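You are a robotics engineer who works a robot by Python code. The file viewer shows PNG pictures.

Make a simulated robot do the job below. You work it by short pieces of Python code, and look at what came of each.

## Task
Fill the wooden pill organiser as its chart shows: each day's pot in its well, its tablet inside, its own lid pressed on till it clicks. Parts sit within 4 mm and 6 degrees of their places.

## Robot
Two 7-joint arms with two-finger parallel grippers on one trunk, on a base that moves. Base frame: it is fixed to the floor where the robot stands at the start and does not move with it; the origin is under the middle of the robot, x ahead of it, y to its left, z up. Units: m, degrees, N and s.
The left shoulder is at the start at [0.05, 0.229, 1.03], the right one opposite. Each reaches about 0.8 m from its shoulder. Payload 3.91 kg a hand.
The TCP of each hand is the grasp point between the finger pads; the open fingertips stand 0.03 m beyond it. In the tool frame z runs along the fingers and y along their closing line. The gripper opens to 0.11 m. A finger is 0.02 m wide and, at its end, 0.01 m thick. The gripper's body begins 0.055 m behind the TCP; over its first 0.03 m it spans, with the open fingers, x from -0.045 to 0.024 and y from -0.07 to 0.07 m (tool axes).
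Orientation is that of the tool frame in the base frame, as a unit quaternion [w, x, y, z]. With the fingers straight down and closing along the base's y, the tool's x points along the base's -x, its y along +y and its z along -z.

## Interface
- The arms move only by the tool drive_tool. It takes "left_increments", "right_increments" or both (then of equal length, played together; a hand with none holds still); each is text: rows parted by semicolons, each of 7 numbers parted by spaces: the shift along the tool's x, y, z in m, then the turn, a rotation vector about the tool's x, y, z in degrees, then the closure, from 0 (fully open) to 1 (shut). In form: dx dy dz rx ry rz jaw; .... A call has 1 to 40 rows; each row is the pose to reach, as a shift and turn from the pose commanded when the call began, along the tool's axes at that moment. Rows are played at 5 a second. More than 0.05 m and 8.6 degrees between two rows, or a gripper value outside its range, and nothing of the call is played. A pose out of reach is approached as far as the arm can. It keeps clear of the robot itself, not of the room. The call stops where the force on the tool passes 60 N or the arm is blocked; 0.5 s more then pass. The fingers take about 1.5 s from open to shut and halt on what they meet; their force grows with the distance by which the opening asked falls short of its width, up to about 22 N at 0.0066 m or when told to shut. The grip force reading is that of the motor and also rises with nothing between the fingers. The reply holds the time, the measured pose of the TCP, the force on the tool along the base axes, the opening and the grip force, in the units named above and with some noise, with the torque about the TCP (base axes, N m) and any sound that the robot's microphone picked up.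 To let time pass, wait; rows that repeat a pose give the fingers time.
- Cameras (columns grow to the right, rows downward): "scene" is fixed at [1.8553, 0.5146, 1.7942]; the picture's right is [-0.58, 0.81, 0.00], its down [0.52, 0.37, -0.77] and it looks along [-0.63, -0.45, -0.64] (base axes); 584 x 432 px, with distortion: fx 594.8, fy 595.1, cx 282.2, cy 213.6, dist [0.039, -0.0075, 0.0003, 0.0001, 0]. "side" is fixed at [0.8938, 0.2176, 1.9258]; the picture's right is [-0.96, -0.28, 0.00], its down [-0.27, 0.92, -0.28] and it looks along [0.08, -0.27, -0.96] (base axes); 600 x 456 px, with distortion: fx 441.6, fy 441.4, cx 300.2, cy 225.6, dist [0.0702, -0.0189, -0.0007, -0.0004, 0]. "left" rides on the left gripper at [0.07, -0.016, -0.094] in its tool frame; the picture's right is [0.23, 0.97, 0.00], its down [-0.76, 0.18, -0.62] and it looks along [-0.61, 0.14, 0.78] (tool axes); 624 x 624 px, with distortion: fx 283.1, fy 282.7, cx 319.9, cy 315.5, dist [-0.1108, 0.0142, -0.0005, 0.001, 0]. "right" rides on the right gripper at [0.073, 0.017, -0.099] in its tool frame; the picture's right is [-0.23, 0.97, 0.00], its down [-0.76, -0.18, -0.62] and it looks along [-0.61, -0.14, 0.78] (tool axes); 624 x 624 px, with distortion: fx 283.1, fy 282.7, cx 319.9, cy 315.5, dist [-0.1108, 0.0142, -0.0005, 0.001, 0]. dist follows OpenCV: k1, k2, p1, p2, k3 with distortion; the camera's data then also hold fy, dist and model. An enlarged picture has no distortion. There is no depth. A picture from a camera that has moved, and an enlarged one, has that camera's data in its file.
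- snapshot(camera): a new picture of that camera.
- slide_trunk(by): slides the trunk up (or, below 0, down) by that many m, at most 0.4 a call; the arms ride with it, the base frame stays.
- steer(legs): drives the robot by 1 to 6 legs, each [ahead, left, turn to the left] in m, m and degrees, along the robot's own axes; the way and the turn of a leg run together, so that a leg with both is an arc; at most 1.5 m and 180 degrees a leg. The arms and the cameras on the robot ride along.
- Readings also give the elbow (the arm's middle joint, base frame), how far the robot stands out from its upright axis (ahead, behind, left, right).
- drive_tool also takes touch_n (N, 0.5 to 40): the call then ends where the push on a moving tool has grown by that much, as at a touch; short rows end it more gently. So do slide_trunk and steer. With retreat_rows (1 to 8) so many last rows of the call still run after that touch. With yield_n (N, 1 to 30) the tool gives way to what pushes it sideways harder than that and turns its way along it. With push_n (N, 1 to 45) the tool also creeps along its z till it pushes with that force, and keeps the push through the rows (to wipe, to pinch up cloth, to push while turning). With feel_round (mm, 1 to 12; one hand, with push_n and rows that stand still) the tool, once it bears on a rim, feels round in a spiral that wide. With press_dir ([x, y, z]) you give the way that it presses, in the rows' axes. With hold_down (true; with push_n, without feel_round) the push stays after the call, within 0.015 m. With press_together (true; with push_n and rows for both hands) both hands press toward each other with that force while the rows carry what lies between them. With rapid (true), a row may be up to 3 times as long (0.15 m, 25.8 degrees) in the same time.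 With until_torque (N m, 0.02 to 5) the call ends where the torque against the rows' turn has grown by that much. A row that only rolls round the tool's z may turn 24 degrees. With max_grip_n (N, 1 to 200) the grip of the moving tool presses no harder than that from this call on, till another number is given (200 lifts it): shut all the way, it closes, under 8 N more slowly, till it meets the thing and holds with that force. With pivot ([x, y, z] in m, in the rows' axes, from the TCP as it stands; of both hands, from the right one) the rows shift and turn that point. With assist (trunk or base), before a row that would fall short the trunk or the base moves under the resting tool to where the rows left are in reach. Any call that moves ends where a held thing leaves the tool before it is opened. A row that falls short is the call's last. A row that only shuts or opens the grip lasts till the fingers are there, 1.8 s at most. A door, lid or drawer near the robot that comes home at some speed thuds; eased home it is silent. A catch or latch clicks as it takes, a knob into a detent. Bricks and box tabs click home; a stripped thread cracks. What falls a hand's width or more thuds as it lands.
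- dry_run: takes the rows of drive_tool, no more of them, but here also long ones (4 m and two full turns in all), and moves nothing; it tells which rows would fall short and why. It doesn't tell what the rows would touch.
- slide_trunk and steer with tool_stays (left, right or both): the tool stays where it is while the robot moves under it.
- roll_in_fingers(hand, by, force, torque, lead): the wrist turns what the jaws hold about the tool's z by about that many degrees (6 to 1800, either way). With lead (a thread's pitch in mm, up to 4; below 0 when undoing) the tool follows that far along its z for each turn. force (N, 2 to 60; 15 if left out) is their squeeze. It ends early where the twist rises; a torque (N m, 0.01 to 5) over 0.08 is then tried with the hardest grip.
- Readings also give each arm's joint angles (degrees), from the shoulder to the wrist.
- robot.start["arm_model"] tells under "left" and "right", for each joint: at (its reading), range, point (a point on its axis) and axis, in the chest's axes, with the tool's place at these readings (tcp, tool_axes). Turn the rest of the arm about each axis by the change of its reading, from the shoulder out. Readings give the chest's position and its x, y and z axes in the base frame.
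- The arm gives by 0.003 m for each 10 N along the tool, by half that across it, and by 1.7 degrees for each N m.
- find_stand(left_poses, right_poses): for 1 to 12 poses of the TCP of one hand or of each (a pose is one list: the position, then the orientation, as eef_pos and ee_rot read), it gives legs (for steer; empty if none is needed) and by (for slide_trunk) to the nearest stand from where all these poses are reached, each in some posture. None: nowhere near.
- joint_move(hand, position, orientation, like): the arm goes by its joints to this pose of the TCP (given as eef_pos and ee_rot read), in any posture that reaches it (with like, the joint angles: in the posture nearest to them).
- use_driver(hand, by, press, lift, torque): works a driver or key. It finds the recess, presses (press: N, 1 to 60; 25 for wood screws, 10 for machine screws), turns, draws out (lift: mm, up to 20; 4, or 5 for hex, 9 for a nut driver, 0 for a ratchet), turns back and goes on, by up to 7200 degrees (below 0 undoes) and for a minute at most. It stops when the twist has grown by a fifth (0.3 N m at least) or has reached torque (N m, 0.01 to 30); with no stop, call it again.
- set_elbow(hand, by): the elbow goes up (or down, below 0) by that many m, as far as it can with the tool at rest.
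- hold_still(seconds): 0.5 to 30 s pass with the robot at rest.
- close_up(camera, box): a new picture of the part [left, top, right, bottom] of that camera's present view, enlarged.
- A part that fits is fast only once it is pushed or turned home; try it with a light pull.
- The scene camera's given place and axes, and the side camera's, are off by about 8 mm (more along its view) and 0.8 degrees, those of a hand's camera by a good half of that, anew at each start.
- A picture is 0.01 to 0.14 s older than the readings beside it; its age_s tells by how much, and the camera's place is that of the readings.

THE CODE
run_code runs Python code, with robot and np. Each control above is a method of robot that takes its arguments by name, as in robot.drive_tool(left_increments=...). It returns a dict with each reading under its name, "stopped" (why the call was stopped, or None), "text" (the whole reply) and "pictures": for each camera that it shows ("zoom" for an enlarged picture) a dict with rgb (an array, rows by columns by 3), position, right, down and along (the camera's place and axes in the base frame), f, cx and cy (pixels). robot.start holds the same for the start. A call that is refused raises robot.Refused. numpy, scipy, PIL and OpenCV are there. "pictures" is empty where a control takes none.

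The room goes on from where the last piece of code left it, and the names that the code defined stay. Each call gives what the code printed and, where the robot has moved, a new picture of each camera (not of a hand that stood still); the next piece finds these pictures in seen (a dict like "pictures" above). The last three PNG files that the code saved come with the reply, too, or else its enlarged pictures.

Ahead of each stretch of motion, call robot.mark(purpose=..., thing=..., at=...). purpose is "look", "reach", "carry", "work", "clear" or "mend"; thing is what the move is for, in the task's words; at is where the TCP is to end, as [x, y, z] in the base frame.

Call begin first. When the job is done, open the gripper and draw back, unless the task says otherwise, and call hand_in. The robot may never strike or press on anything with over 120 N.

Request:
begin()

```text
The code runs in /workdir/runs/start0.
time_s: 0.0
left_eef_pos: [0.4037, 0.2031, 1.0513]
left_ee_rot: [-0.001, -0.002, 1.0, 0.001]
left_contact_force: [0.0, 0.5, 0.4]
left_wrist_torque: [-0.01, -0.01, 0.0]
left_grip_width: 0.1103
left_gripper_force: 0.0
left_joint angles: [107.9, 45.4, -73.2, 102.7, -69.5, 115.2, -116.1]
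left_elbow: [0.2686, 0.4347, 1.1072]
right_eef_pos: [0.3135, -0.4752, 1.0555]
right_ee_rot: [0.0, -0.001, 1.0, -0.001]
right_contact_force: [0.5, -0.1, -0.1]
right_wrist_torque: [0.0, 0.0, 0.01]
right_grip_width: 0.1098
right_gripper_force: 0.0
right_joint angles: [108.3, -9.5, 67.7, 100.9, 66.1, 110.0, 80.7]
right_elbow: [0.3406, -0.1963, 1.1353]
trunk travel left (down, up): [-0.25, 0.253]
robot x, y, heading: [0.0028, -0.0034, 0.2]
stands out: [0.449, 0.295, 0.505, 0.545]
chest position: [-0.0004, -0.0001, 1.0295]
chest axes: [[1.0, 0.0, 0.0], [0.0, 1.0, 0.0], [0.0, 0.0, 1.0]]
at 0 s; pictures: scene, right, left, side
```

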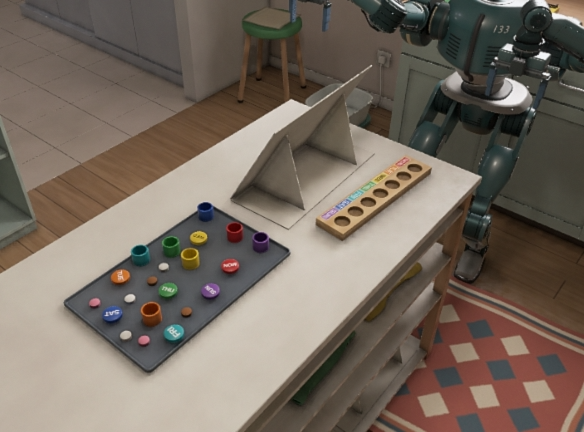

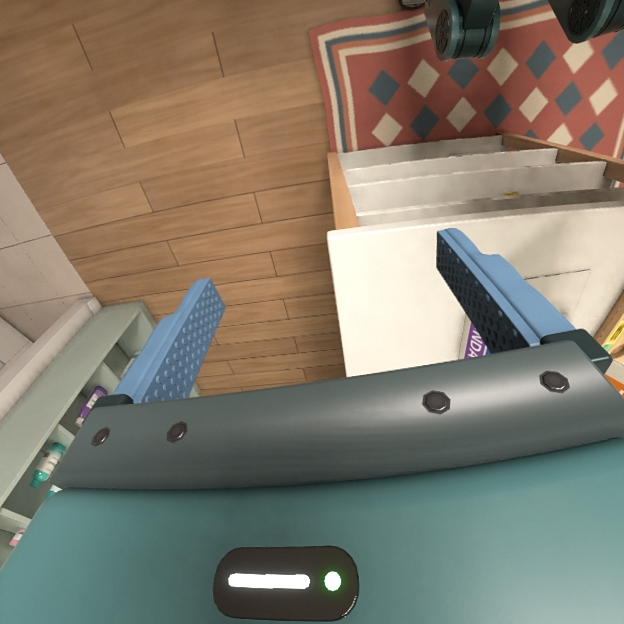

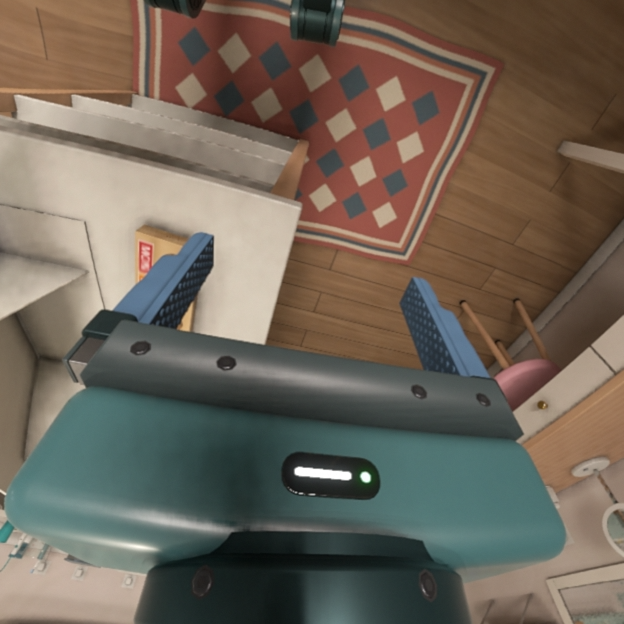

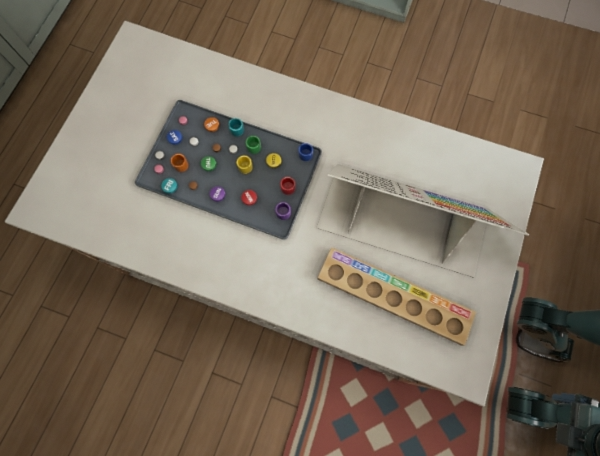

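```python
from PIL import Image
import json
print(robot.start.keys())
for k,v in robot.start.items():
    if k not in('pictures',): print(k, str(v)[:2500])
for c,p in robot.start['pictures'].items():
    print(c,{k:(v if k!='rgb' else v.shape) for k,v in p.items()})
def save(r,name,key='zoom'):
    Image.fromarray(r['pictures'][key]['rgb']).save(name)
r=robot.close_up(camera='side',box=[125,85,335,255]); save(r,'a.png'); Z1=r['pictures']['zoom']
print({k:(v if k!='rgb' else v.shape) for k,v in Z1.items()})
r=robot.close_up(camera='side',box=[305,150,535,360]); save(r,'b.png'); Z2=r['pictures']['zoom']
r=robot.close_up(camera='scene',box=[55,190,300,380]); save(r,'c.png'); Z3=r['pictures']['zoom']
```

```text
dict_keys(['stopped', 'text', 'time_s', 'left_eef_pos', 'left_ee_rot', 'left_contact_force', 'left_wrist_torque', 'left_grip_width', 'left_gripper_force', 'left_joint angles', 'left_elbow', 'right_eef_pos', 'right_ee_rot', 'right_contact_force', 'right_wrist_torque', 'right_grip_width', 'right_gripper_force', 'right_joint angles', 'right_elbow', 'trunk travel left (down, up)', 'robot x, y, heading', 'stands out', 'chest position', 'chest axes', 'pictures', 'arm_model'])
stopped None
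text time_s: 0.0
left_eef_pos: [0.4037, 0.2031, 1.0513]
left_ee_rot: [-0.001, -0.002, 1.0, 0.001]
left_contact_force: [0.0, 0.5, 0.4]
left_wrist_torque: [-0.01, -0.01, 0.0]
left_grip_width: 0.1103
left_gripper_force: 0.0
left_joint angles: [107.9, 45.4, -73.2, 102.7, -69.5, 115.2, -116.1]
left_elbow: [0.2686, 0.4347, 1.1072]
right_eef_pos: [0.3135, -0.4752, 1.0555]
right_ee_rot: [0.0, -0.001, 1.0, -0.001]
right_contact_force: [0.5, -0.1, -0.1]
right_wrist_torque: [0.0, 0.0, 0.01]
right_grip_width: 0.1098
right_gripper_force: 0.0
right_joint angles: [108.3, -9.5, 67.7, 100.9, 66.1, 110.0, 80.7]
right_elbow: [0.3406, -0.1963, 1.1353]
trunk travel left (down, up): [-0.25, 0.253]
robot x, y, heading: [0.0028, -0.0034, 0.2]
stands out: [0.449, 0.295, 0.505, 0.545]
chest position: [-0.0004, -0.0001, 1.0295]
chest axes: [[1.0, 0.0, 0.0], [0.0, 1.0, 0.0], [0.0, 0.0, 1.0]]
time_s 0.0
left_eef_pos [0.4037, 0.2031, 1.0513]
left_ee_rot [-0.001, -0.002, 1.0, 0.001]
left_contact_force [0.0, 0.5, 0.4]
left_wrist_torque [-0.01, -0.01, 0.0]
left_grip_width 0.1103
left_gripper_force 0.0
left_joint angles [107.9, 45.4, -73.2, 102.7, -69.5, 115.2, -116.1]
left_elbow [0.2686, 0.4347, 1.1072]
right_eef_pos [0.3135, -0.4752, 1.0555]
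right_ee_rot [0.0, -0.001, 1.0, -0.001]
right_contact_force [0.5, -0.1, -0.1]
right_wrist_torque [0.0, 0.0, 0.01]
right_grip_width 0.1098
right_gripper_force 0.0
right_joint angles [108.3, -9.5, 67.7, 100.9, 66.1, 110.0, 80.7]
right_elbow [0.3406, -0.1963, 1.1353]
trunk travel left (down, up) [-0.25, 0.253]
robot x, y, heading [0.0028, -0.0034, 0.2]
stands out [0.449, 0.295, 0.505, 0.545]
chest position [-0.0004, -0.0001, 1.0295]
chest axes [[1.0, 0.0, 0.0], [0.0, 1.0, 0.0], [0.0, 0.0, 1.0]]
arm_model {'left': {'at': [107.9, 45.37, -73.2, 102.7, -69.5, 115.16, -116.07], 'range': [[-66.0, 170.0], [-23.0, 147.0], [-147.0, 147.0], [2.0, 144.0], [-164.0, 164.0], [-115.0, 115.0], [-172.0, 172.0]], 'point': [[0.05, 0.1646, 0.0], [0.05, 0.229, 0.0], [0.1122, 0.2952, 0.0201], [0.2684, 0.4362, 0.0766], [0.3222, 0.3691, 0.1238], [0.4036, 0.2033, 0.2105], [0.4036, 0.2033, 0.1555]], 'axis': [[0.0, -1.0, 0.0], [-0.3074, 0.0, 0.9516], [-0.6685, -0.7117, -0.216], [0.49, -0.203, -0.8477], [-0.3988, 0.8125, -0.4251], [0.8976, 0.4407, 0.0002], [-0.0002, -0.0001, 1.0]], 'slides': [False, False, False, False, False, False, False], 'tcp': [0.4036, 0.2034, 0.0205], 'tool_axes': [[-1.0, -0.0014, -0.0002], [-0.0014, 1.0, 0.0001], [0.0002, 0.0001, -1.0]]}, 'right': {'at': [108.3, -9.54, 67.65, 100.86, 66.08, 109.99, 80.68], 'range': [[-66.0, 170.0], [-23.0, 147.0], [-147.0, 147.0], [2.0, 144.0], [-164.0, 164.0], [-115.0, 115.0], [-172.0, 172.0]], 'point': [[0.05, -0.1646, 0.0], [0.05, -0.229, 0.0], [0.1371, -0.2136, 0.0288], [0.3408, -0.1959, 0.1042], [0.3448, -0.285, 0.1448], [0.3141, -0.4741, 0.2149], [0.3141, -0.4742, 0.1599]], 'axis': [[0.0, -1.0, 0.0], [0.314, 0.0, -0.9494], [0.9363, 0.1657, 0.3097], [0.3502, -0.375, -0.8583], [-0.1507, -0.927, 0.3435], [0.9871, -0.1603, 0.0005], [0.0002, -0.0018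, -1.0]], 'slides': [False, False, False, False, False, False, False], 'tcp': [0.3141, -0.4745, 0.0249], 'tool_axes': [[-1.0, -0.0017, -0.0002], [-0.0017, 1.0, -0.0018], [0.0002, -0.0018, -1.0]]}}
scene {'position': array([1.8553, 0.5146, 1.7942]), 'right': array([-0.5821,  0.8131,  0.    ]), 'down': array([ 0.5178,  0.3707, -0.771 ]), 'along': array([-0.6269, -0.4488, -0.6369]), 'f': 594.8, 'cx': 282.2, 'cy': 213.6, 'fy': 595.1, 'dist': array([ 0.039 , -0.0075,  0.0003,  0.0001,  0.    ]), 'model': 'radial', 'age_s': 0.113, 'rgb': (432, 584, 3)}
right {'position': array([ 0.2416, -0.457 ,  1.1521]), 'right': array([ 0.2273,  0.9738, -0.0014]), 'down': array([ 0.7613, -0.1768,  0.6239]), 'along': array([ 0.6073, -0.1429, -0.7815]), 'f': 283.1, 'cx': 319.9, 'cy': 315.5, 'fy': 282.7, 'dist': array([-0.1108,  0.0142, -0.0005,  0.001 ,  0.    ]), 'model': 'radial', 'age_s': 0.12, 'rgb': (624, 624, 3)}
left {'position': array([0.3328, 0.1874, 1.1447]), 'right': array([-2.289e-01,  9.734e-01, -7.000e-04]), 'down': array([0.7608, 0.1793, 0.6237]), 'along': array([ 0.6072,  0.1422, -0.7817]), 'f': 283.1, 'cx': 319.9, 'cy': 315.5, 'fy': 282.7, 'dist': array([-0.1108,  0.0142, -0.0005,  0.001 ,  0.    ]), 'model': 'radial', 'age_s': 0.104, 'rgb': (624, 624, 3)}
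side {'position': array([0.8938, 0.2176, 1.9258]), 'right': array([-0.9601, -0.2796,  0.    ]), 'down': array([-0.2685,  0.9221, -0.2786]), 'along': array([ 0.0779, -0.2675, -0.9604]), 'f': 441.6, 'cx': 300.2, 'cy': 225.6, 'fy': 441.4, 'dist': array([ 0.0702, -0.0189, -0.0007, -0.0004,  0.    ]), 'model': 'radial', 'age_s': 0.099, 'rgb': (456, 600, 3)}
{'position': array([0.8938, 0.2176, 1.9258]), 'right': array([-0.9601, -0.2796,  0.    ]), 'down': array([-0.2685,  0.9221, -0.2786]), 'along': array([ 0.0779, -0.2675, -0.9604]), 'f': 1184.5, 'cx': 485.6, 'cy': 374.3, 'age_s': 0.099, 'rgb': (453, 600, 3)}
at 0 s; pictures: a.png, b.png, c.png
```

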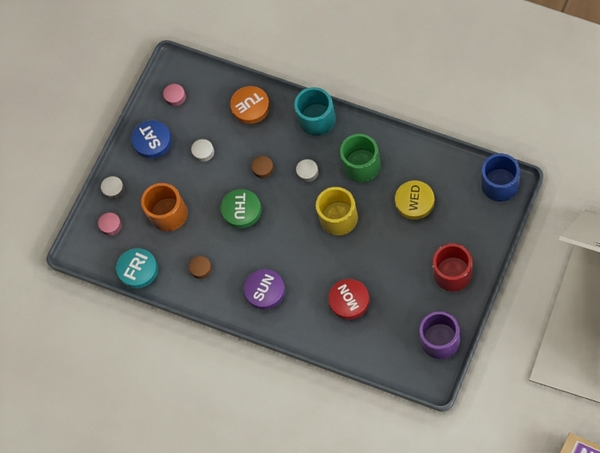

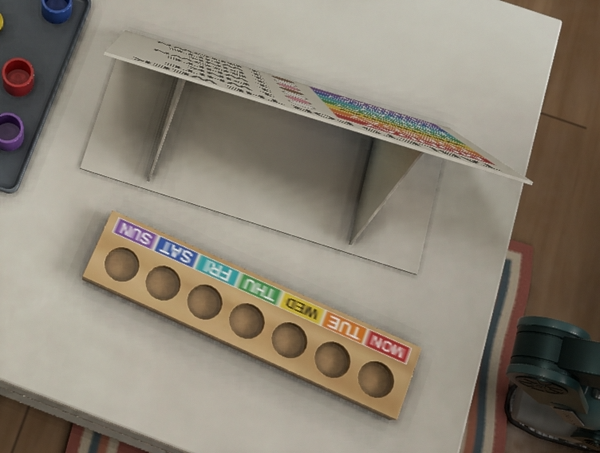

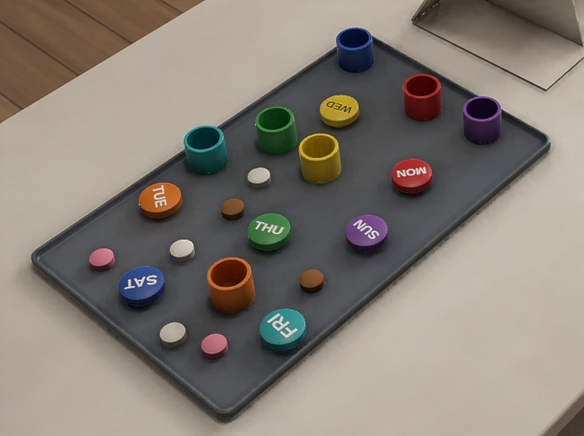

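```python
import cv2
from scipy.spatial.transform import Rotation as R
def ray(p,u,v):
    fx=p['f']; fy=p.get('fy',fx)
    if 'dist' in p:
        K=np.array([[fx,0,p['cx']],[0,fy,p['cy']],[0,0,1.]])
        x,y=cv2.undistortPointsIter(np.array([[[u,v]]],float),K,np.array(p['dist'],float),None,None,(cv2.TERM_CRITERIA_COUNT|cv2.TERM_CRITERIA_EPS,100,1e-9))[0,0]
    else:
        x,y=(u-p['cx'])/fx,(v-p['cy'])/fy
    d=np.array(p['right'])*x+np.array(p['down'])*y+np.array(p['along'])
    return np.array(p['position'],float),d/np.linalg.norm(d)
def onz(p,u,v,z):
    o,d=ray(p,u,v); return o+d*(z-o[2])/d[2]
def tri(*obs):
    A=np.zeros((3,3));b=np.zeros(3);rs=[]
    for p,u,v in obs:
        o,d=ray(p,u,v);M=np.eye(3)-np.outer(d,d);A+=M;b+=M@o;rs.append((o,d))
    X=np.linalg.solve(A,b)
    return X,[float(np.linalg.norm(np.cross(X-o,d))) for o,d in rs]
def proj(p,X):
    X=np.atleast_2d(np.array(X,float))-np.array(p['position'])
    x=X@np.array(p['right']);y=X@np.array(p['down']);z=X@np.array(p['along'])
    x=x/z;y=y/z
    if 'dist' in p:
        k1,k2,p1,p2,k3=p['dist'];r2=x*x+y*y;g=1+k1*r2+k2*r2*r2+k3*r2**3
        x,y=x*g+2*p1*x*y+p2*(r2+2*x*x),y*g+p1*(r2+2*y*y)+2*p2*x*y
    return np.stack([p['f']*x+p['cx'],p.get('fy',p['f'])*y+p['cy']],-1)
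np.set_printoptions(precision=4,suppress=True,linewidth=160)
S=robot.start['pictures']
side,scene=S['side'],S['scene']
for n,a,b in [('table near +y',(485,405),(481,177)),('table near -y',(544,158),(292,99)),('chart top near',(529,235),(373,65)),('chart top far',(328,175),(273,134)),('org near +y',(466,344),(432,168))]:
    print(n,*tri((side,*a),(scene,*b)))
pts={'pink1':((174,93),(102,257)),'pink2':((109,222),(214,344)),'white1':((203,149),(181,248)),'white2':((307,169),(259,176)),'white3':((111,186),(172,333)),'brown1':((262,165),(232,207)),'brown2':((200,265),(311,278)),
'TUE':((250,103),(160,198)),'SAT':((151,137),(141,284)),'THU':((241,207),(269,229)),'WED':((415,199),(339,108)),'FRI':((136,267),(282,326)),'SUN':((264,287),(366,230)),'MON':((349,297),(411,173)),
'p_teal':((314,105),(204,140)),'p_green':((359,152),(276,120)),'p_yellow':((336,205),(319,148)),'p_orange':((161,201),(230,274)),'p_blue':((501,171),(355,39)),'p_red':((453,261),(422,86)),'p_purple':((440,329),(483,109))}
for n,(a,b) in pts.items(): print(n,*tri((Z1,*a),(Z3,*b)))
for u,v in [(125,21),(5,221),(485,405),(544,158)]: print(onz(side,u,v,0.75))
r=robot.close_up(camera='right',box=[420,220,624,424]); save(r,'a.png')
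r=robot.close_up(camera='side',box=[420,170,530,250]); save(r,'b.png')
r=robot.close_up(camera='scene',box=[220,50,450,250]); save(r,'c.png');Z4=r['pictures']['zoom']
```

```text
table near +y [0.4659 0.1951 0.8354] [0.007973484607584558, 0.007973484607584527]
table near -y [ 0.4221 -0.4561  0.8408] [0.014458564383640442, 0.01445856438364052]
chart top near [ 0.5397 -0.1255  1.1004] [0.00943618355048173, 0.0094361835504818]
chart top far [ 0.9423 -0.1499  1.0834] [0.012889840375037473, 0.012889840375037107]
org near +y [0.5353 0.0793 0.8571] [0.0075505951956980856, 0.007550595195698034]
pink1 [ 1.3831 -0.3005  0.8325] [0.012964032757803135, 0.012964032757802977]
pink2 [ 1.3938 -0.1448  0.8323] [0.011256081602226593, 0.011256081602226306]
white1 [ 1.3322 -0.2491  0.8324] [0.013278147706661964, 0.013278147706661829]
white2 [ 1.222  -0.2562  0.8345] [0.012775145834834883, 0.012775145834835189]
white3 [ 1.4067 -0.1829  0.8323] [0.011924244716366002, 0.011924244716366071]
brown1 [ 1.2675 -0.2478  0.834 ] [0.012759386832562994, 0.01275938683256272]
brown2 [ 1.2894 -0.1264  0.8343] [0.011226213805999355, 0.011226213805999493]
TUE [ 1.3018 -0.3096  0.8374] [0.013193823348823706, 0.013193823348823668]
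SAT [ 1.386  -0.2444  0.8359] [0.012235537109954259, 0.012235537109954266]
THU [ 1.2704 -0.1958  0.8388] [0.01215420645690692, 0.012154206456906614]
WED [ 1.1058 -0.2529  0.8416] [0.013460384312785735, 0.013460384312785794]
FRI [ 1.3478 -0.1058  0.8388] [0.011639426430449636, 0.011639426430449643]
SUN [ 1.219  -0.1203  0.8407] [0.011296926388547629, 0.011296926388547662]
MON [ 1.1358 -0.1337  0.8415] [0.011537198333900739, 0.011537198333900623]
p_teal [ 1.232  -0.317   0.8566] [0.013653240057056874, 0.013653240057057201]
p_green [ 1.1709 -0.2779  0.8596] [0.012974828508095636, 0.012974828508095783]
p_yellow [ 1.1748 -0.2169  0.8584] [0.012340550109373, 0.012340550109372886]
p_orange [ 1.3418 -0.1725  0.857 ] [0.01158599210946534, 0.01158599210946525]
p_blue [ 1.029  -0.2965  0.8625] [0.013255287618616973, 0.013255287618616638]
p_red [ 1.0465 -0.1906  0.8627] [0.011983761724057265, 0.01198376172405734]
p_purple [ 1.0379 -0.1196  0.8628] [0.010535015980966005, 0.01053501598096577]
[ 1.6992 -0.5949  0.75  ]
[1.7599 0.1014 0.75  ]
[0.4295 0.2015 0.75  ]
[ 0.3798 -0.4955  0.75  ]
at 0 s; pictures: a.png, b.png, c.png
```

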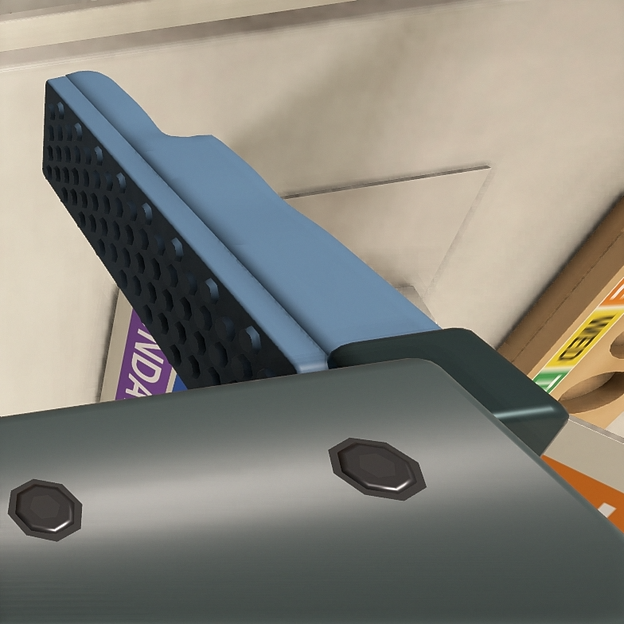

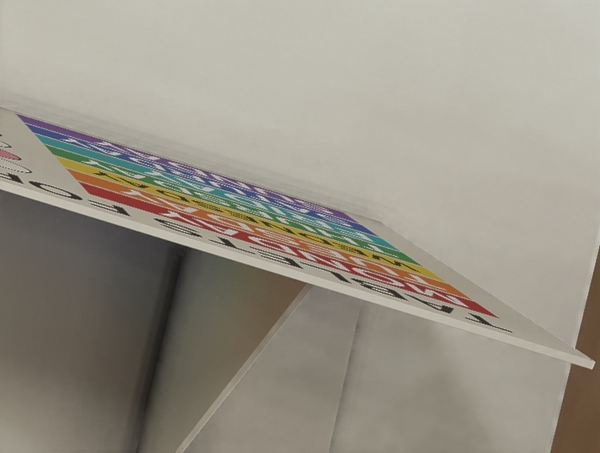

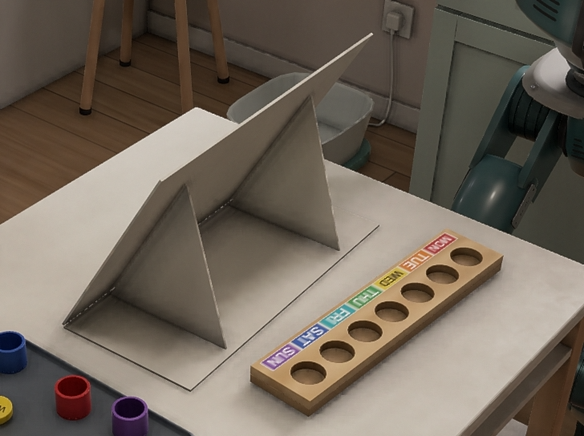

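```python
r=robot.close_up(camera='side',box=[320,145,420,221]); save(r,'a.png'); C1=r['pictures']['zoom']
r=robot.close_up(camera='side',box=[370,160,470,236]); save(r,'b.png'); C2=r['pictures']['zoom']
r=robot.close_up(camera='side',box=[435,175,535,251]); save(r,'c.png'); C3=r['pictures']['zoom']
for c in (C1,C2,C3): print(c['f'],c['cx'],c['cy'],c['rgb'].shape)
```

```text
2637.5 -115.2 480.1 (453, 600, 3)
2640.3 -411.0 390.9 (453, 600, 3)
2651.6 -795.3 301.4 (453, 600, 3)
at 0 s; pictures: a.png, b.png, c.png
```

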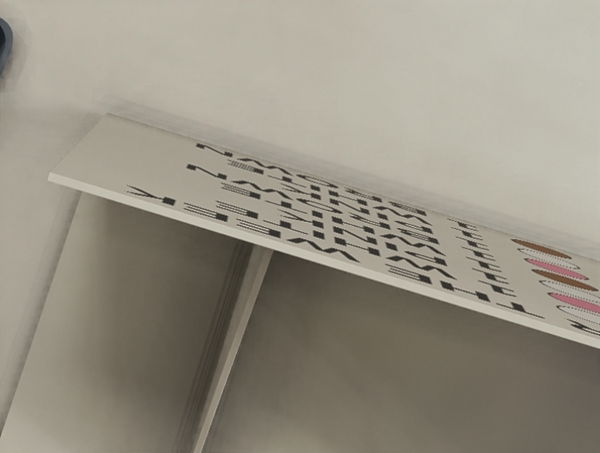

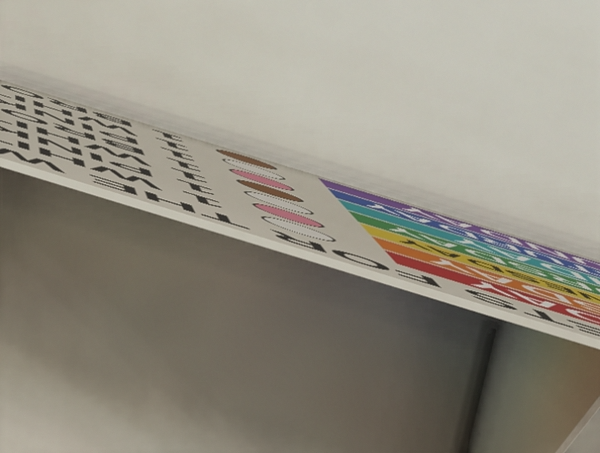

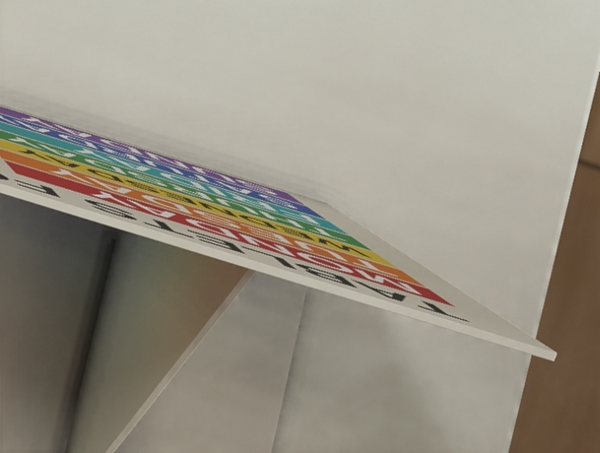

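```python
def nrm(p,u,v): return [(u-p['cx'])/p['f'],(v-p['cy'])/p['f']]
src=np.float32([nrm(C3,556,353),nrm(C1,50,173),nrm(C1,108,113),nrm(C3,326,203)])
W,H=1200,800
dst=np.float32([[0,0],[W,0],[W,H],[0,H]])
Hm=cv2.getPerspectiveTransform(src*1000,dst)@np.diag([1000,1000,1])
acc=np.zeros((H,W,3));w=np.zeros((H,W,1))
for c in (C1,C2,C3):
    K=np.array([[c['f'],0,c['cx']],[0,c['f'],c['cy']],[0,0,1]])
    M=Hm@np.linalg.inv(K)
    acc+=cv2.warpPerspective(c['rgb'].astype(np.float32),M,(W,H),flags=cv2.INTER_CUBIC)
    w+=cv2.warpPerspective(np.ones(c['rgb'].shape[:2],np.float32),M,(W,H),flags=cv2.INTER_CUBIC)[...,None]
Image.fromarray(np.clip(acc/np.maximum(w,1e-3),0,255).astype(np.uint8)).save('a.png')
```

```text
at 0 s; pictures: a.png
```

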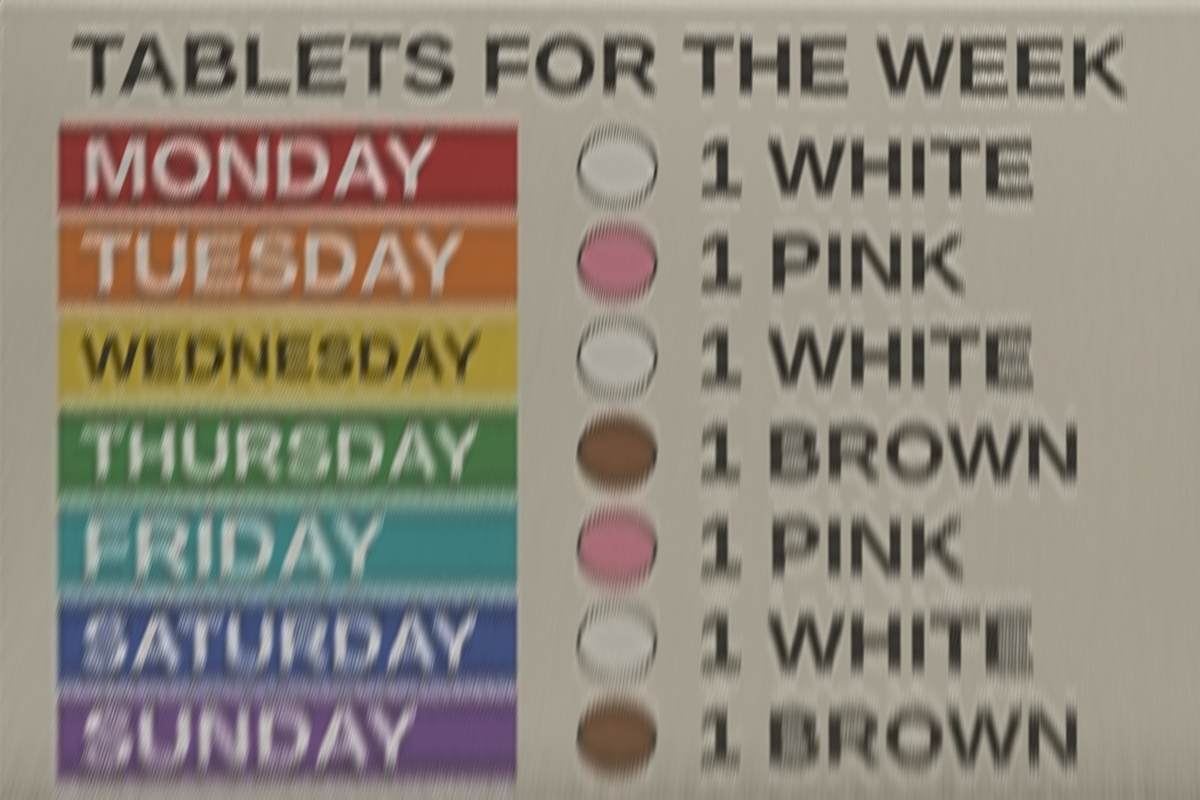

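```python
r=robot.close_up(camera='scene',box=[280,0,584,300]); save(r,'a.png'); Z5=r['pictures']['zoom']
r=robot.close_up(camera='side',box=[420,260,600,456]); save(r,'b.png'); Z6=r['pictures']['zoom']
r=robot.close_up(camera='left',box=[0,0,400,400]); save(r,'c.png'); Z7=r['pictures']['zoom']
def quat(Rm):
    q=R.from_matrix(Rm).as_quat(); return [float(q[3]),float(q[0]),float(q[1]),float(q[2])]
def mat(q): return R.from_quat([q[1],q[2],q[3],q[0]]).as_matrix()
R0=np.diag([-1.,1,-1])
def ori(yaw,tilt=0):
    # yaw: direction in which the hand camera looks / fingers lean (deg); tilt: lean of the fingers that way
    return R.from_euler('z',yaw,degrees=True).as_matrix()@R.from_euler('y',-tilt,degrees=True).as_matrix()@R0
print(ori(0,30))
for P in ([[1.38,-0.30,0.86]],[[0.56,0.04,0.88]],[[1.03,-0.3,0.86],[0.85,0.02,0.88]]):
    try: print(robot.find_stand(left_poses=[p+quat(ori(-94)) for p in P]))
    except Exception as e: print(e)
```

```text
[[-0.866  0.     0.5  ]
 [ 0.     1.     0.   ]
 [-0.5    0.    -0.866]]
{'stopped': None, 'text': 'legs: [[0.975, -0.825, 0.0]]\nby: 0.0', 'legs': [[0.975, -0.825, 0.0]], 'by': 0.0, 'pictures': {}}
{'stopped': None, 'text': 'legs: [[0.075, 0.0, 0.0]]\nby: 0.0', 'legs': [[0.075, 0.0, 0.0]], 'by': 0.0, 'pictures': {}}
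{'stopped': None, 'text': 'legs: None\nby: None', 'legs': None, 'by': None, 'pictures': {}}
at 0 s; pictures: scene, side, a.png, b.png, c.png
```

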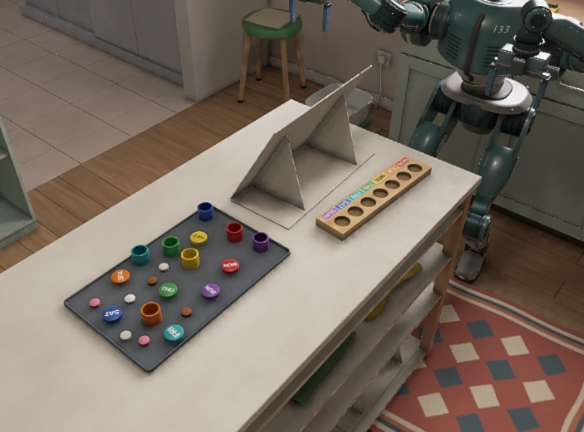

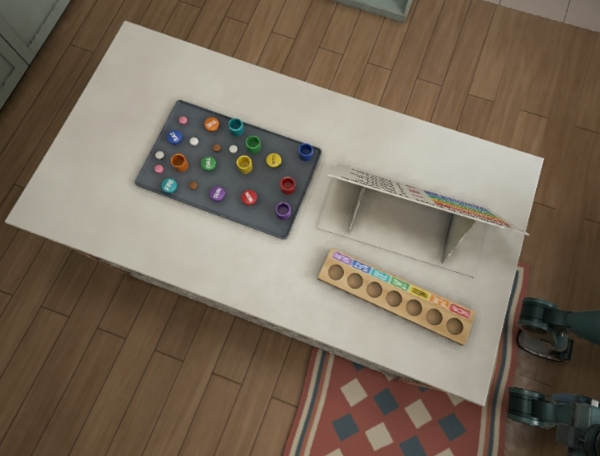

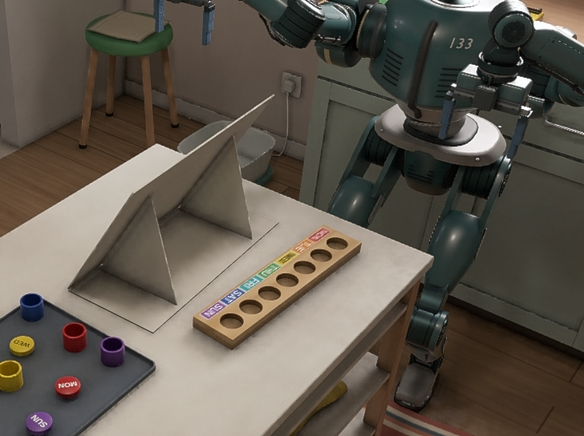

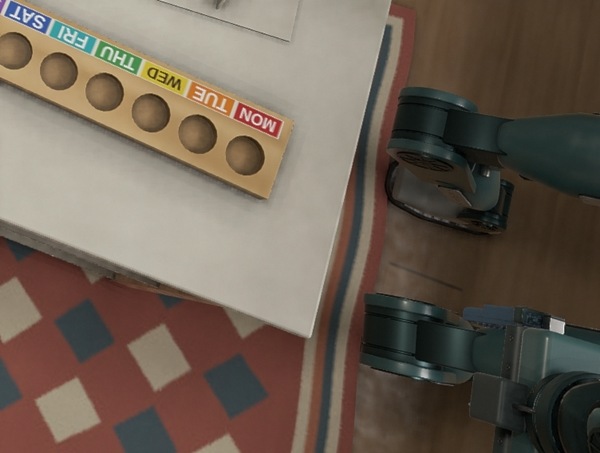

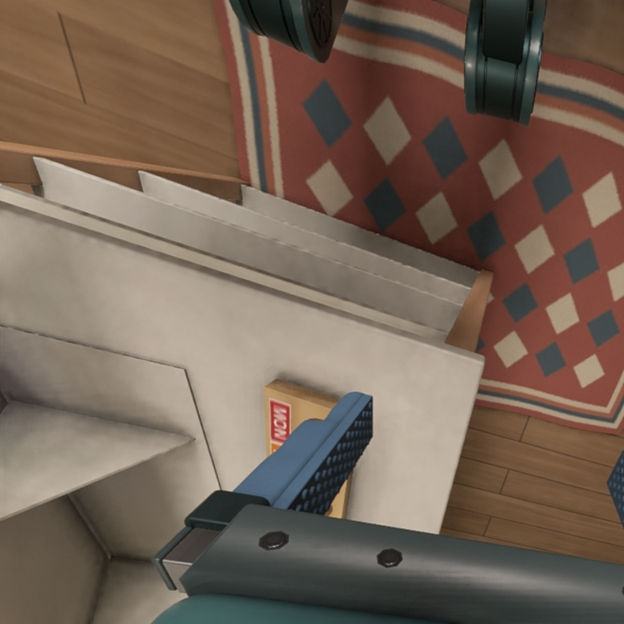

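```python
print('left knee',tri((Z6,364,335),(Z7,497,120)))
print('right knee',tri((Z6,395,120),(Z7,290,45)))
print('corner +y', tri((Z6,310,335),(Z7,484,358)), tri((Z5,433,256),(Z7,484,358)), tri((Z6,310,335),(Z5,433,256)))
print('corner -y', tri((side,544,158),(S['right'],328,231)), tri((Z5,157,144),(S['right'],328,231)))
AM=robot.start['arm_model']
def rotm(a,t):
    a=np.array(a)/np.linalg.norm(a);K=np.array([[0,-a[2],a[1]],[a[2],0,-a[0]],[-a[1],a[0],0]])
    return np.eye(3)+np.sin(t)*K+(1-np.cos(t))*K@K
def fk(h,q):
    m=AM[h];Rr=np.eye(3);t=np.zeros(3);P=[];A=[]
    for i in range(7):
        p=np.array(m['point'][i]);a=np.array(m['axis'][i])
        P.append(Rr@p+t);A.append(Rr@a)
        Ri=rotm(a,np.radians(q[i]-m['at'][i]))
        t=t+Rr@(p-Ri@p);Rr=Rr@Ri
    return Rr@np.array(m['tcp'])+t,Rr@np.array(m['tool_axes']).T,np.array(P),np.array(A)
p,Rm,P,A=fk('left',AM['left']['at'])
print(np.linalg.norm(P[3]-P[1]),np.linalg.norm(P[5]-P[3]),np.linalg.norm(P[5]-P[1]))
for e in (2,10,20,30,40,60,90,120,144):
    q=list(AM['left']['at']);q[3]=e;p,Rm,P,A=fk('left',q);print(e,np.linalg.norm(P[5]-P[1]))
```

```text
left knee (array([0.2315, 0.1624, 0.4241]), [0.014660465754346942, 0.014660465754346971])
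right knee (array([ 0.228 , -0.1263,  0.4156]), [0.005365096496177697, 0.005365096496177721])
corner +y (array([0.4443, 0.1958, 0.7827]), [0.006375410601355967, 0.006375410601355941]) (array([0.4356, 0.1844, 0.815 ]), [0.0048804485134795374, 0.004880448513479572]) (array([0.4695, 0.1955, 0.8404]), [0.007862544000914991, 0.00786254400091505])
corner -y (array([ 0.3908, -0.4807,  0.7749]), [0.0003113185455270294, 0.0003113185455270337]) (array([ 0.3819, -0.489 ,  0.8141]), [0.011990543255793676, 0.011990543255793481])
0.31064120782665006 0.3007501620947194 0.41231504944641545
2 0.6106882674691192
10 0.611245549463263
20 0.6077566049557382
30 0.5996435080170623
40 0.5869680555966973
60 0.5483503305504502
90 0.4597036390341761
120 0.339756534439587
144 0.22672633796893785
at 0 s; pictures: none, as the robot has not moved
```

```python
def zoom(cam,box,name=None):
    r=robot.close_up(camera=cam,box=[int(b) for b in box]); z=r['pictures']['zoom']; z['cam']=cam
    if name: Image.fromarray(z['rgb']).save(name)
    return z
for z,c in ((Z1,'side'),(Z2,'side'),(Z3,'scene'),(Z4,'scene'),(Z5,'scene'),(Z6,'side'),(Z7,'left'),(side,'side'),(scene,'scene'),(S['left'],'left'),(S['right'],'right')): z['cam']=c
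Z8=zoom('scene',[280,0,400,89],'a.png')
Z9=zoom('scene',[464,30,584,119],'b.png')
Z10=zoom('right',[300,0,624,324],'c.png')
for p,n,pp in [(S['left'],'left',[(500,65),(410,262),(465,300),(517,300),(562,150),(624,225),(545,320)]),(S['right'],'right',[(308,28),(140,303),(95,298)]),(scene,'scene',[(584,250),(400,125),(35,230)]),(side,'side',[(0,110),(80,0)])]:
    for u,v in pp: print(n,(u,v),onz(p,u,v,0))
```

```text
left (500, 65) [0.0569 0.7302 0.    ]
left (410, 262) [0.8245 0.7232 0.    ]
left (465, 300) [0.9542 1.0917 0.    ]
left (517, 300) [0.8852 1.374  0.    ]
left (562, 150) [0.2143 1.1151 0.    ]
left (624, 225) [0.3731 1.6489 0.    ]
left (545, 320) [0.963  1.6395 0.    ]
right (308, 28) [ 0.023  -0.4465  0.    ]
right (140, 303) [ 0.8398 -1.5748  0.    ]
right (95, 298) [ 0.7475 -1.816   0.    ]
scene (584, 250) [-0.4758  0.468   0.    ]
scene (400, 125) [-0.9572 -0.6643  0.    ]
scene (35, 230) [ 0.8399 -1.5972  0.    ]
side (0, 110) [ 2.5794 -0.4688  0.    ]
side (80, 0) [ 2.4756 -1.1626 -0.    ]
at 0 s; pictures: a.png, b.png, c.png
```

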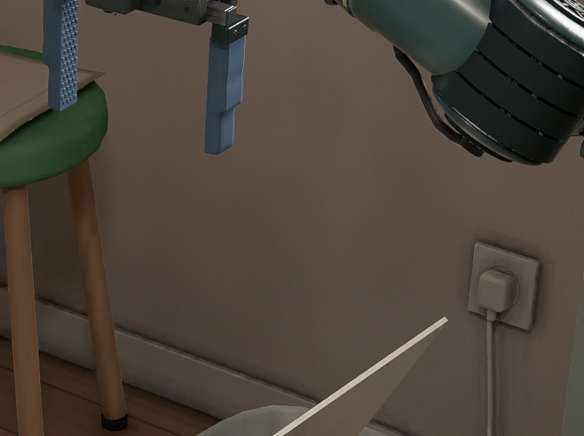

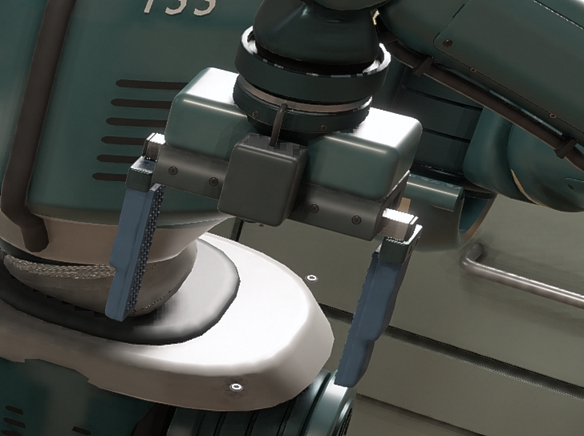

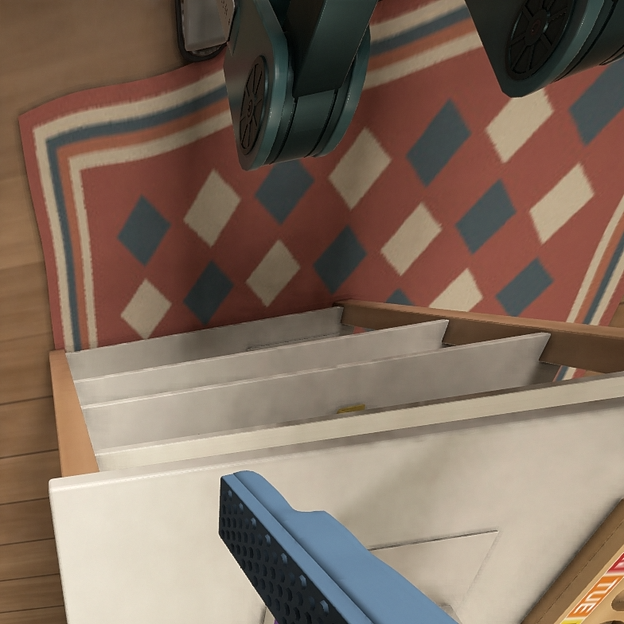

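```python
from scipy.optimize import least_squares
Lz=zoom('left',[324,0,624,450],'a.png')
Zs=zoom('side',[280,320,540,456],'b.png')
Zc=zoom('scene',[384,260,584,432],'c.png')
for z in (Lz,Zs,Zc): print(z['rgb'].shape)
```

```text
(624, 624, 3)
(453, 600, 3)
(436, 584, 3)
at 0 s; pictures: a.png, b.png, c.png
```

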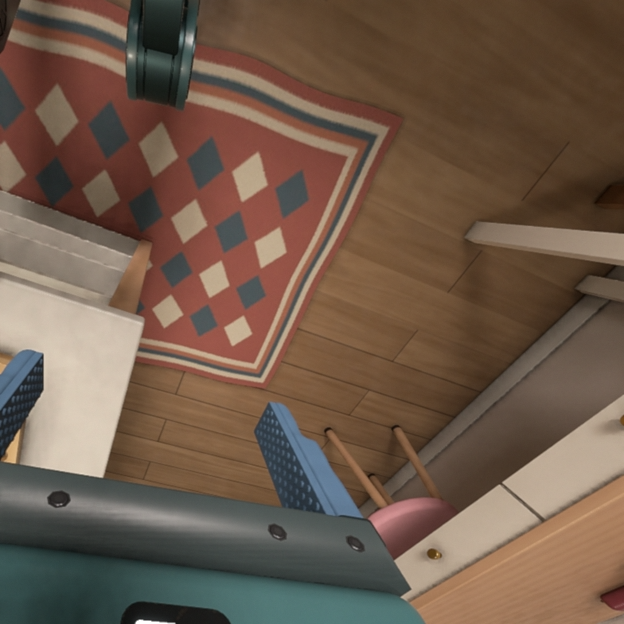

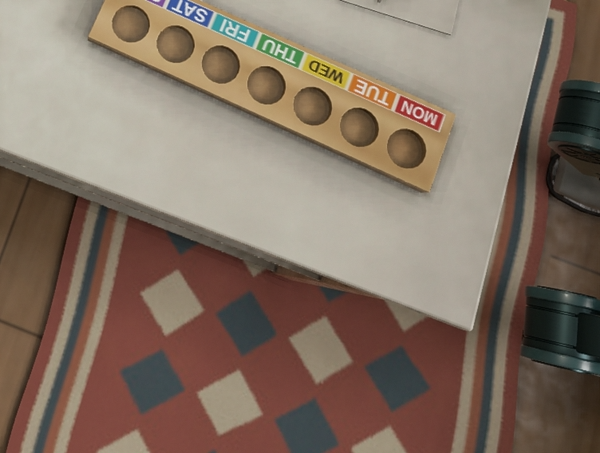

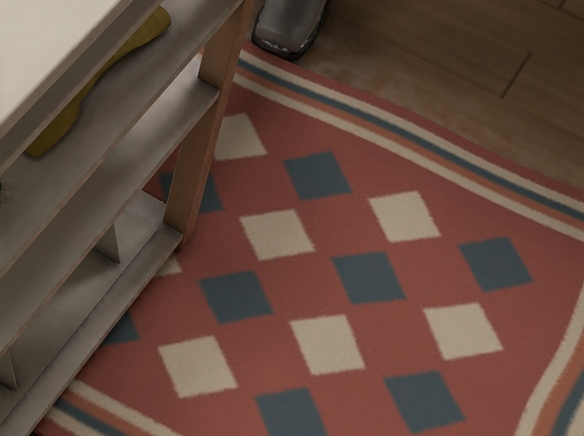

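```python
def norm_obs(p,u,v):
    o,d=ray(p,u,v); A=np.array([p['right'],p['down'],p['along']],float)
    U,_,Vt=np.linalg.svd(A); A=U@Vt
    c=A@d; return dict(cam=p['cam'],o=o,A=A,xy=c[:2]/c[2],f=p['f'])
def cam_corr(ob,c):
    # c: 3 shift (camera axes), 3 rot (camera axes)
    return ob['o']+ob['A'].T@c[:3], R.from_rotvec(c[3:]).as_matrix()@ob['A']
Lft,Rgt=S['left'],S['right']
for uv in [(143,229),(360,167),(439,143),(520,122),(411,238),(486,216),(562,202)]: print('R',uv,onz(Z10,*uv,0))
for uv in [(56,113),(109,129),(158,149),(54,180),(101,192)]: print('L',uv,onz(Lz,*uv,0))
OB={}
def add(n,*obs):
    OB.setdefault(n,[]).extend(norm_obs(*o) for o in obs)
for n,(a,b) in pts.items(): add(n,(Z1,*a),(Z3,*b))
add('c11',(Zc,495,263),(Lz,293,193));add('c12',(Zc,404,216),(Lz,250,177));add('c13',(Zc,317,175),(Lz,205,163),(Zs,397,378))
add('c21',(Zc,463,330),(Lz,271,247));add('c22',(Zc,368,277),(Lz,231,232),(Zs,306,427));add('c23',(Zc,277,234),(Lz,188,221),(Zs,321,349))
add('c31',(Zc,425,401),(Lz,250,292));add('c32',(Zc,328,344),(Lz,214,279),(Zs,229,402));add('c33',(Zc,235,297),(Lz,176,269),(Zs,245,323))
add('c43',(Zc,198,367),(Lz,167,310),(Zs,171,302));add('c42',(Lz,204,320),(Zs,152,382))
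add('c16',(Lz,56,113),(Z10,520,122));add('c26',(Lz,54,180),(Z10,486,216));add('c25',(Lz,101,192),(Z10,562,202))
add('tA',(Zs,472,329),(Z5,432,256),(Lz,142,319),(Z7,483,359))
add('tB',(Z2,561,20),(Z4,195,107),(Z10,51,481))
add('tplate',(Z2,416,274),(Z4,379,226),(Z7,185,368),(Z10,498,531))
add('tplate2',(Z2,80,167),(Z4,191,390))
add('orgA',(Z2,419,347),(Z4,451,231),(Z7,265,387))
add('chartA',(C3,556,355),(Z8,446,319))
add('chartB',(C1,50,176),(Z4,160,181))
add('fl1',(Z9,116,317));add('fl2',(Z9,345,383));add('fr1',(Z8,62,107));add('fr2',(Z8,218,150))
known={'fl1':[0.4037,0.143,1.0213],'fl2':[0.4037,0.263,1.0213],'fr1':[0.3135,-0.535,1.0255],'fr2':[0.3135,-0.415,1.0255]}
cams=['side','scene','left','right'];names=list(OB)
def tri_ob(obs,C=None):
    A=np.zeros((3,3));b=np.zeros(3)
    for ob in obs:
        o,M=cam_corr(ob,C[ob['cam']]) if C else (ob['o'],ob['A'])
        d=M.T@np.r_[ob['xy'],1];d/=np.linalg.norm(d);Q=np.eye(3)-np.outer(d,d);A+=Q;b+=Q@o
    return np.linalg.solve(A,b)
X0=np.array([known[n] if n in known else tri_ob(OB[n]) for n in names])
def res(x):
    C={c:x[6*i:6*i+6] for i,c in enumerate(cams)};X=x[28:].reshape(-1,3);r=[]
    for c in cams:
        s=1 if c in('side','scene') else .55
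        r+=list(C[c][:3]/(np.array([.005,.005,.009])*s))+list(C[c][3:]/(np.radians(.5)*s))
    for n,P in zip(names,X):
        for ob in OB[n]:
            o,M=cam_corr(ob,C[ob['cam']]);c=M@(P-o);r+=list((c[:2]/c[2]-ob['xy'])*ob['f']/1.2)
        if n in known: r+=list((P-known[n])/.002)
        if n[0]=='c' and n[1].isdigit(): r.append((P[2]-0.004)/.003)
        if n[0]=='t': r.append((P[2]-x[24])/.001)
        if n[:2]=='p_': r.append((P[2]-x[25])/.001)
        if n.isupper(): r.append((P[2]-x[26])/.001)
        if n[:4] in('pink','whit','brow'): r.append((P[2]-x[27])/.001)
    return np.array(r)
sol=least_squares(res,np.r_[np.zeros(24),[.8]*4,X0.ravel()],loss='soft_l1',x_scale=0.01)
x=sol.x;CC={c:x[6*i:6*i+6] for i,c in enumerate(cams)};XW=dict(zip(names,x[28:].reshape(-1,3)))
print(sol.cost,len(sol.fun),x[24:28])
for c in cams: print(c,CC[c][:3]*1000,np.degrees(CC[c][3:]))
for n in names: print(n,XW[n])
```

```text
R (143, 229) [ 0.2345 -0.2397  0.    ]
R (360, 167) [0.2389 0.1646 0.    ]
R (439, 143) [0.2384 0.2987 0.    ]
R (520, 122) [0.2429 0.4317 0.    ]
R (411, 238) [0.3719 0.2883 0.    ]
R (486, 216) [0.3694 0.4229 0.    ]
R (562, 202) [0.3803 0.5588 0.    ]
L (56, 113) [ 0.2404 -0.1171  0.    ]
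L (109, 129) [0.2385 0.0167 0.    ]
L (158, 149) [0.2464 0.148  0.    ]
L (54, 180) [ 0.3741 -0.1201  0.    ]
L (101, 192) [0.3703 0.01   0.    ]
Traceback (most recent call last):
  File "code9", line 26, in <module>
    add('chartA',(C3,556,355),(Z8,446,319))
    ~~~^^^^^^^^^^^^^^^^^^^^^^^^^^^^^^^^^^^^
  File "code9", line 14, in add
    OB.setdefault(n,[]).extend(norm_obs(*o) for o in obs)
    ~~~~~~~~~~~~~~~~~~~~~~~~~~^^^^^^^^^^^^^^^^^^^^^^^^^^^
  File "code9", line 14, in <genexpr>
    OB.setdefault(n,[]).extend(norm_obs(*o) for o in obs)
                               ~~~~~~~~^^^^
  File "code9", line 5, in norm_obs
    c=A@d; return dict(cam=p['cam'],o=o,A=A,xy=c[:2]/c[2],f=p['f'])
                           ~^^^^^^^
KeyError: 'cam'
at 0 s; pictures: none, as the robot has not moved
```

```python
for c in (C1,C2,C3): c['cam']='side'
for n in ('c16','c26','c25','chartA'): OB.pop(n,None)
add('c14',(Z10,360,167),(Lz,158,149));add('c16',(Z10,212,208),(Lz,56,113));add('c13',(Z10,439,143));add('c12',(Z10,520,122));add('c23',(Z10,411,238));add('c22',(Z10,486,216));add('c21',(Z10,562,202));add('c25',(Z10,273,272),(Lz,101,192));add('c26',(Z10,208,292),(Lz,54,180))
add('chartA',(C3,556,355),(Z8,446,319))
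add('chartB',(C1,50,176),(Z4,160,181))
add('fl1',(Z9,116,317));add('fl2',(Z9,345,383));add('fr1',(Z8,62,107));add('fr2',(Z8,218,150))
known={'fl1':[0.4037,0.143,1.0213],'fl2':[0.4037,0.263,1.0213],'fr1':[0.3135,-0.535,1.0255],'fr2':[0.3135,-0.415,1.0255]}
cams=['side','scene','left','right'];names=list(OB)
def tri_ob(obs,C=None):
    A=np.zeros((3,3));b=np.zeros(3)
    for ob in obs:
        o,M=cam_corr(ob,C[ob['cam']]) if C else (ob['o'],ob['A'])
        d=M.T@np.r_[ob['xy'],1];d/=np.linalg.norm(d);Q=np.eye(3)-np.outer(d,d);A+=Q;b+=Q@o
    return np.linalg.solve(A,b)
X0=np.array([known[n] if n in known else tri_ob(OB[n]) for n in names])
def res(x,verbose=False):
    C={c:x[6*i:6*i+6] for i,c in enumerate(cams)};X=x[28:].reshape(-1,3);r=[]
    for c in cams:
        s=1 if c in('side','scene') else .55
        r+=list(C[c][:3]/(np.array([.005,.005,.009])*s))+list(C[c][3:]/(np.radians(.5)*s))
    for n,P in zip(names,X):
        for ob in OB[n]:
            o,M=cam_corr(ob,C[ob['cam']]);c=M@(P-o);e=(c[:2]/c[2]-ob['xy'])*ob['f'];r+=list(e/1.2)
            if verbose and np.abs(e).max()>2.5: print('  res',n,ob['cam'],e)
        if n in known: r+=list((P-known[n])/.002)
        if n[0]=='c' and n[1].isdigit(): r.append((P[2]-0.004)/.003)
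        if n[0]=='t': r.append((P[2]-x[24])/.001)
        if n[:2]=='p_': r.append((P[2]-x[25])/.001)
        if n.isupper(): r.append((P[2]-x[26])/.001)
        if n[:4] in('pink','whit','brow'): r.append((P[2]-x[27])/.001)
    return np.array(r)
sol=least_squares(res,np.r_[np.zeros(24),[.8]*4,X0.ravel()],loss='soft_l1',x_scale=0.01,max_nfev=40)
x=sol.x;CC={c:x[6*i:6*i+6] for i,c in enumerate(cams)};XW=dict(zip(names,x[28:].reshape(-1,3)))
print(sol.cost,len(sol.fun),x[24:28]);res(x,True)
for c in cams: print(c,CC[c][:3]*1000,np.degrees(CC[c][3:]))
for n in names: print(n,XW[n])
```

```text
32.20480586621198 290 [0.8002 0.8375 0.8183 0.8134]
  res c22 side [0.3287 3.2324]
  res tB right [-0.4539  2.5713]
  res orgA scene [-3.7432 -1.6765]
side [ 6.2411  0.3443 -2.4471] [-0.6048 -0.3425 -0.0053]
scene [ 0.4202  3.6605 14.892 ] [ 0.4062 -0.2757 -0.1336]
left [  0.9023   4.4435 -15.4836] [-0.0141 -0.1967 -0.0665]
right [-3.7562  1.2482  4.1566] [-0.0071 -0.0317  0.4046]
pink1 [ 1.3772 -0.3141  0.8135]
pink2 [ 1.3887 -0.156   0.8135]
white1 [ 1.3261 -0.2618  0.8133]
white2 [ 1.2144 -0.2696  0.8133]
white3 [ 1.4016 -0.1947  0.8135]
brown1 [ 1.2605 -0.261   0.8134]
brown2 [ 1.2834 -0.1377  0.8135]
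TUE [ 1.295  -0.3232  0.8181]
SAT [ 1.3804 -0.2566  0.818 ]
THU [ 1.2638 -0.208   0.8182]
WED [ 1.0963 -0.267   0.8182]
FRI [ 1.3425 -0.1169  0.8185]
SUN [ 1.2121 -0.1319  0.8185]
MON [ 1.1276 -0.1456  0.8183]
p_teal [ 1.2243 -0.3306  0.8371]
p_green [ 1.1624 -0.292   0.8376]
p_yellow [ 1.1669 -0.2295  0.8373]
p_orange [ 1.3361 -0.1841  0.8376]
p_blue [ 1.0177 -0.3121  0.8376]
p_red [ 1.0362 -0.2042  0.8376]
p_purple [ 1.0279 -0.1318  0.8376]
c11 [0.2396 0.5452 0.0038]
c12 [0.237  0.4131 0.0057]
c13 [0.2352 0.2832 0.0047]
c21 [0.375  0.542  0.0038]
c22 [0.3662 0.407  0.004 ]
c23 [0.3689 0.2753 0.0031]
c31 [0.5108 0.5343 0.0042]
c32 [0.5017 0.4008 0.0039]
c33 [0.5036 0.27   0.0036]
c43 [0.6345 0.2733 0.0036]
c42 [0.6351 0.4068 0.0041]
tA [0.4386 0.1891 0.7996]
tB [ 0.387  -0.4847  0.7994]
tplate [ 0.5157 -0.1019  0.8012]
tplate2 [ 0.9317 -0.1189  0.8006]
orgA [ 0.5041 -0.0114  0.8264]
c14 [0.2372 0.1511 0.004 ]
c16 [ 0.2331 -0.1168  0.0041]
c25 [0.3635 0.0107 0.0036]
c26 [ 0.368  -0.1209  0.0034]
chartA [ 0.5099 -0.1446  1.0646]
chartB [ 0.9302 -0.1593  1.0646]
fl1 [0.4045 0.1423 1.0199]
fl2 [0.4041 0.2633 1.0203]
fr1 [ 0.313  -0.5347  1.0262]
fr2 [ 0.3125 -0.4141  1.0263]
at 0 s; pictures: none, as the robot has not moved
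```

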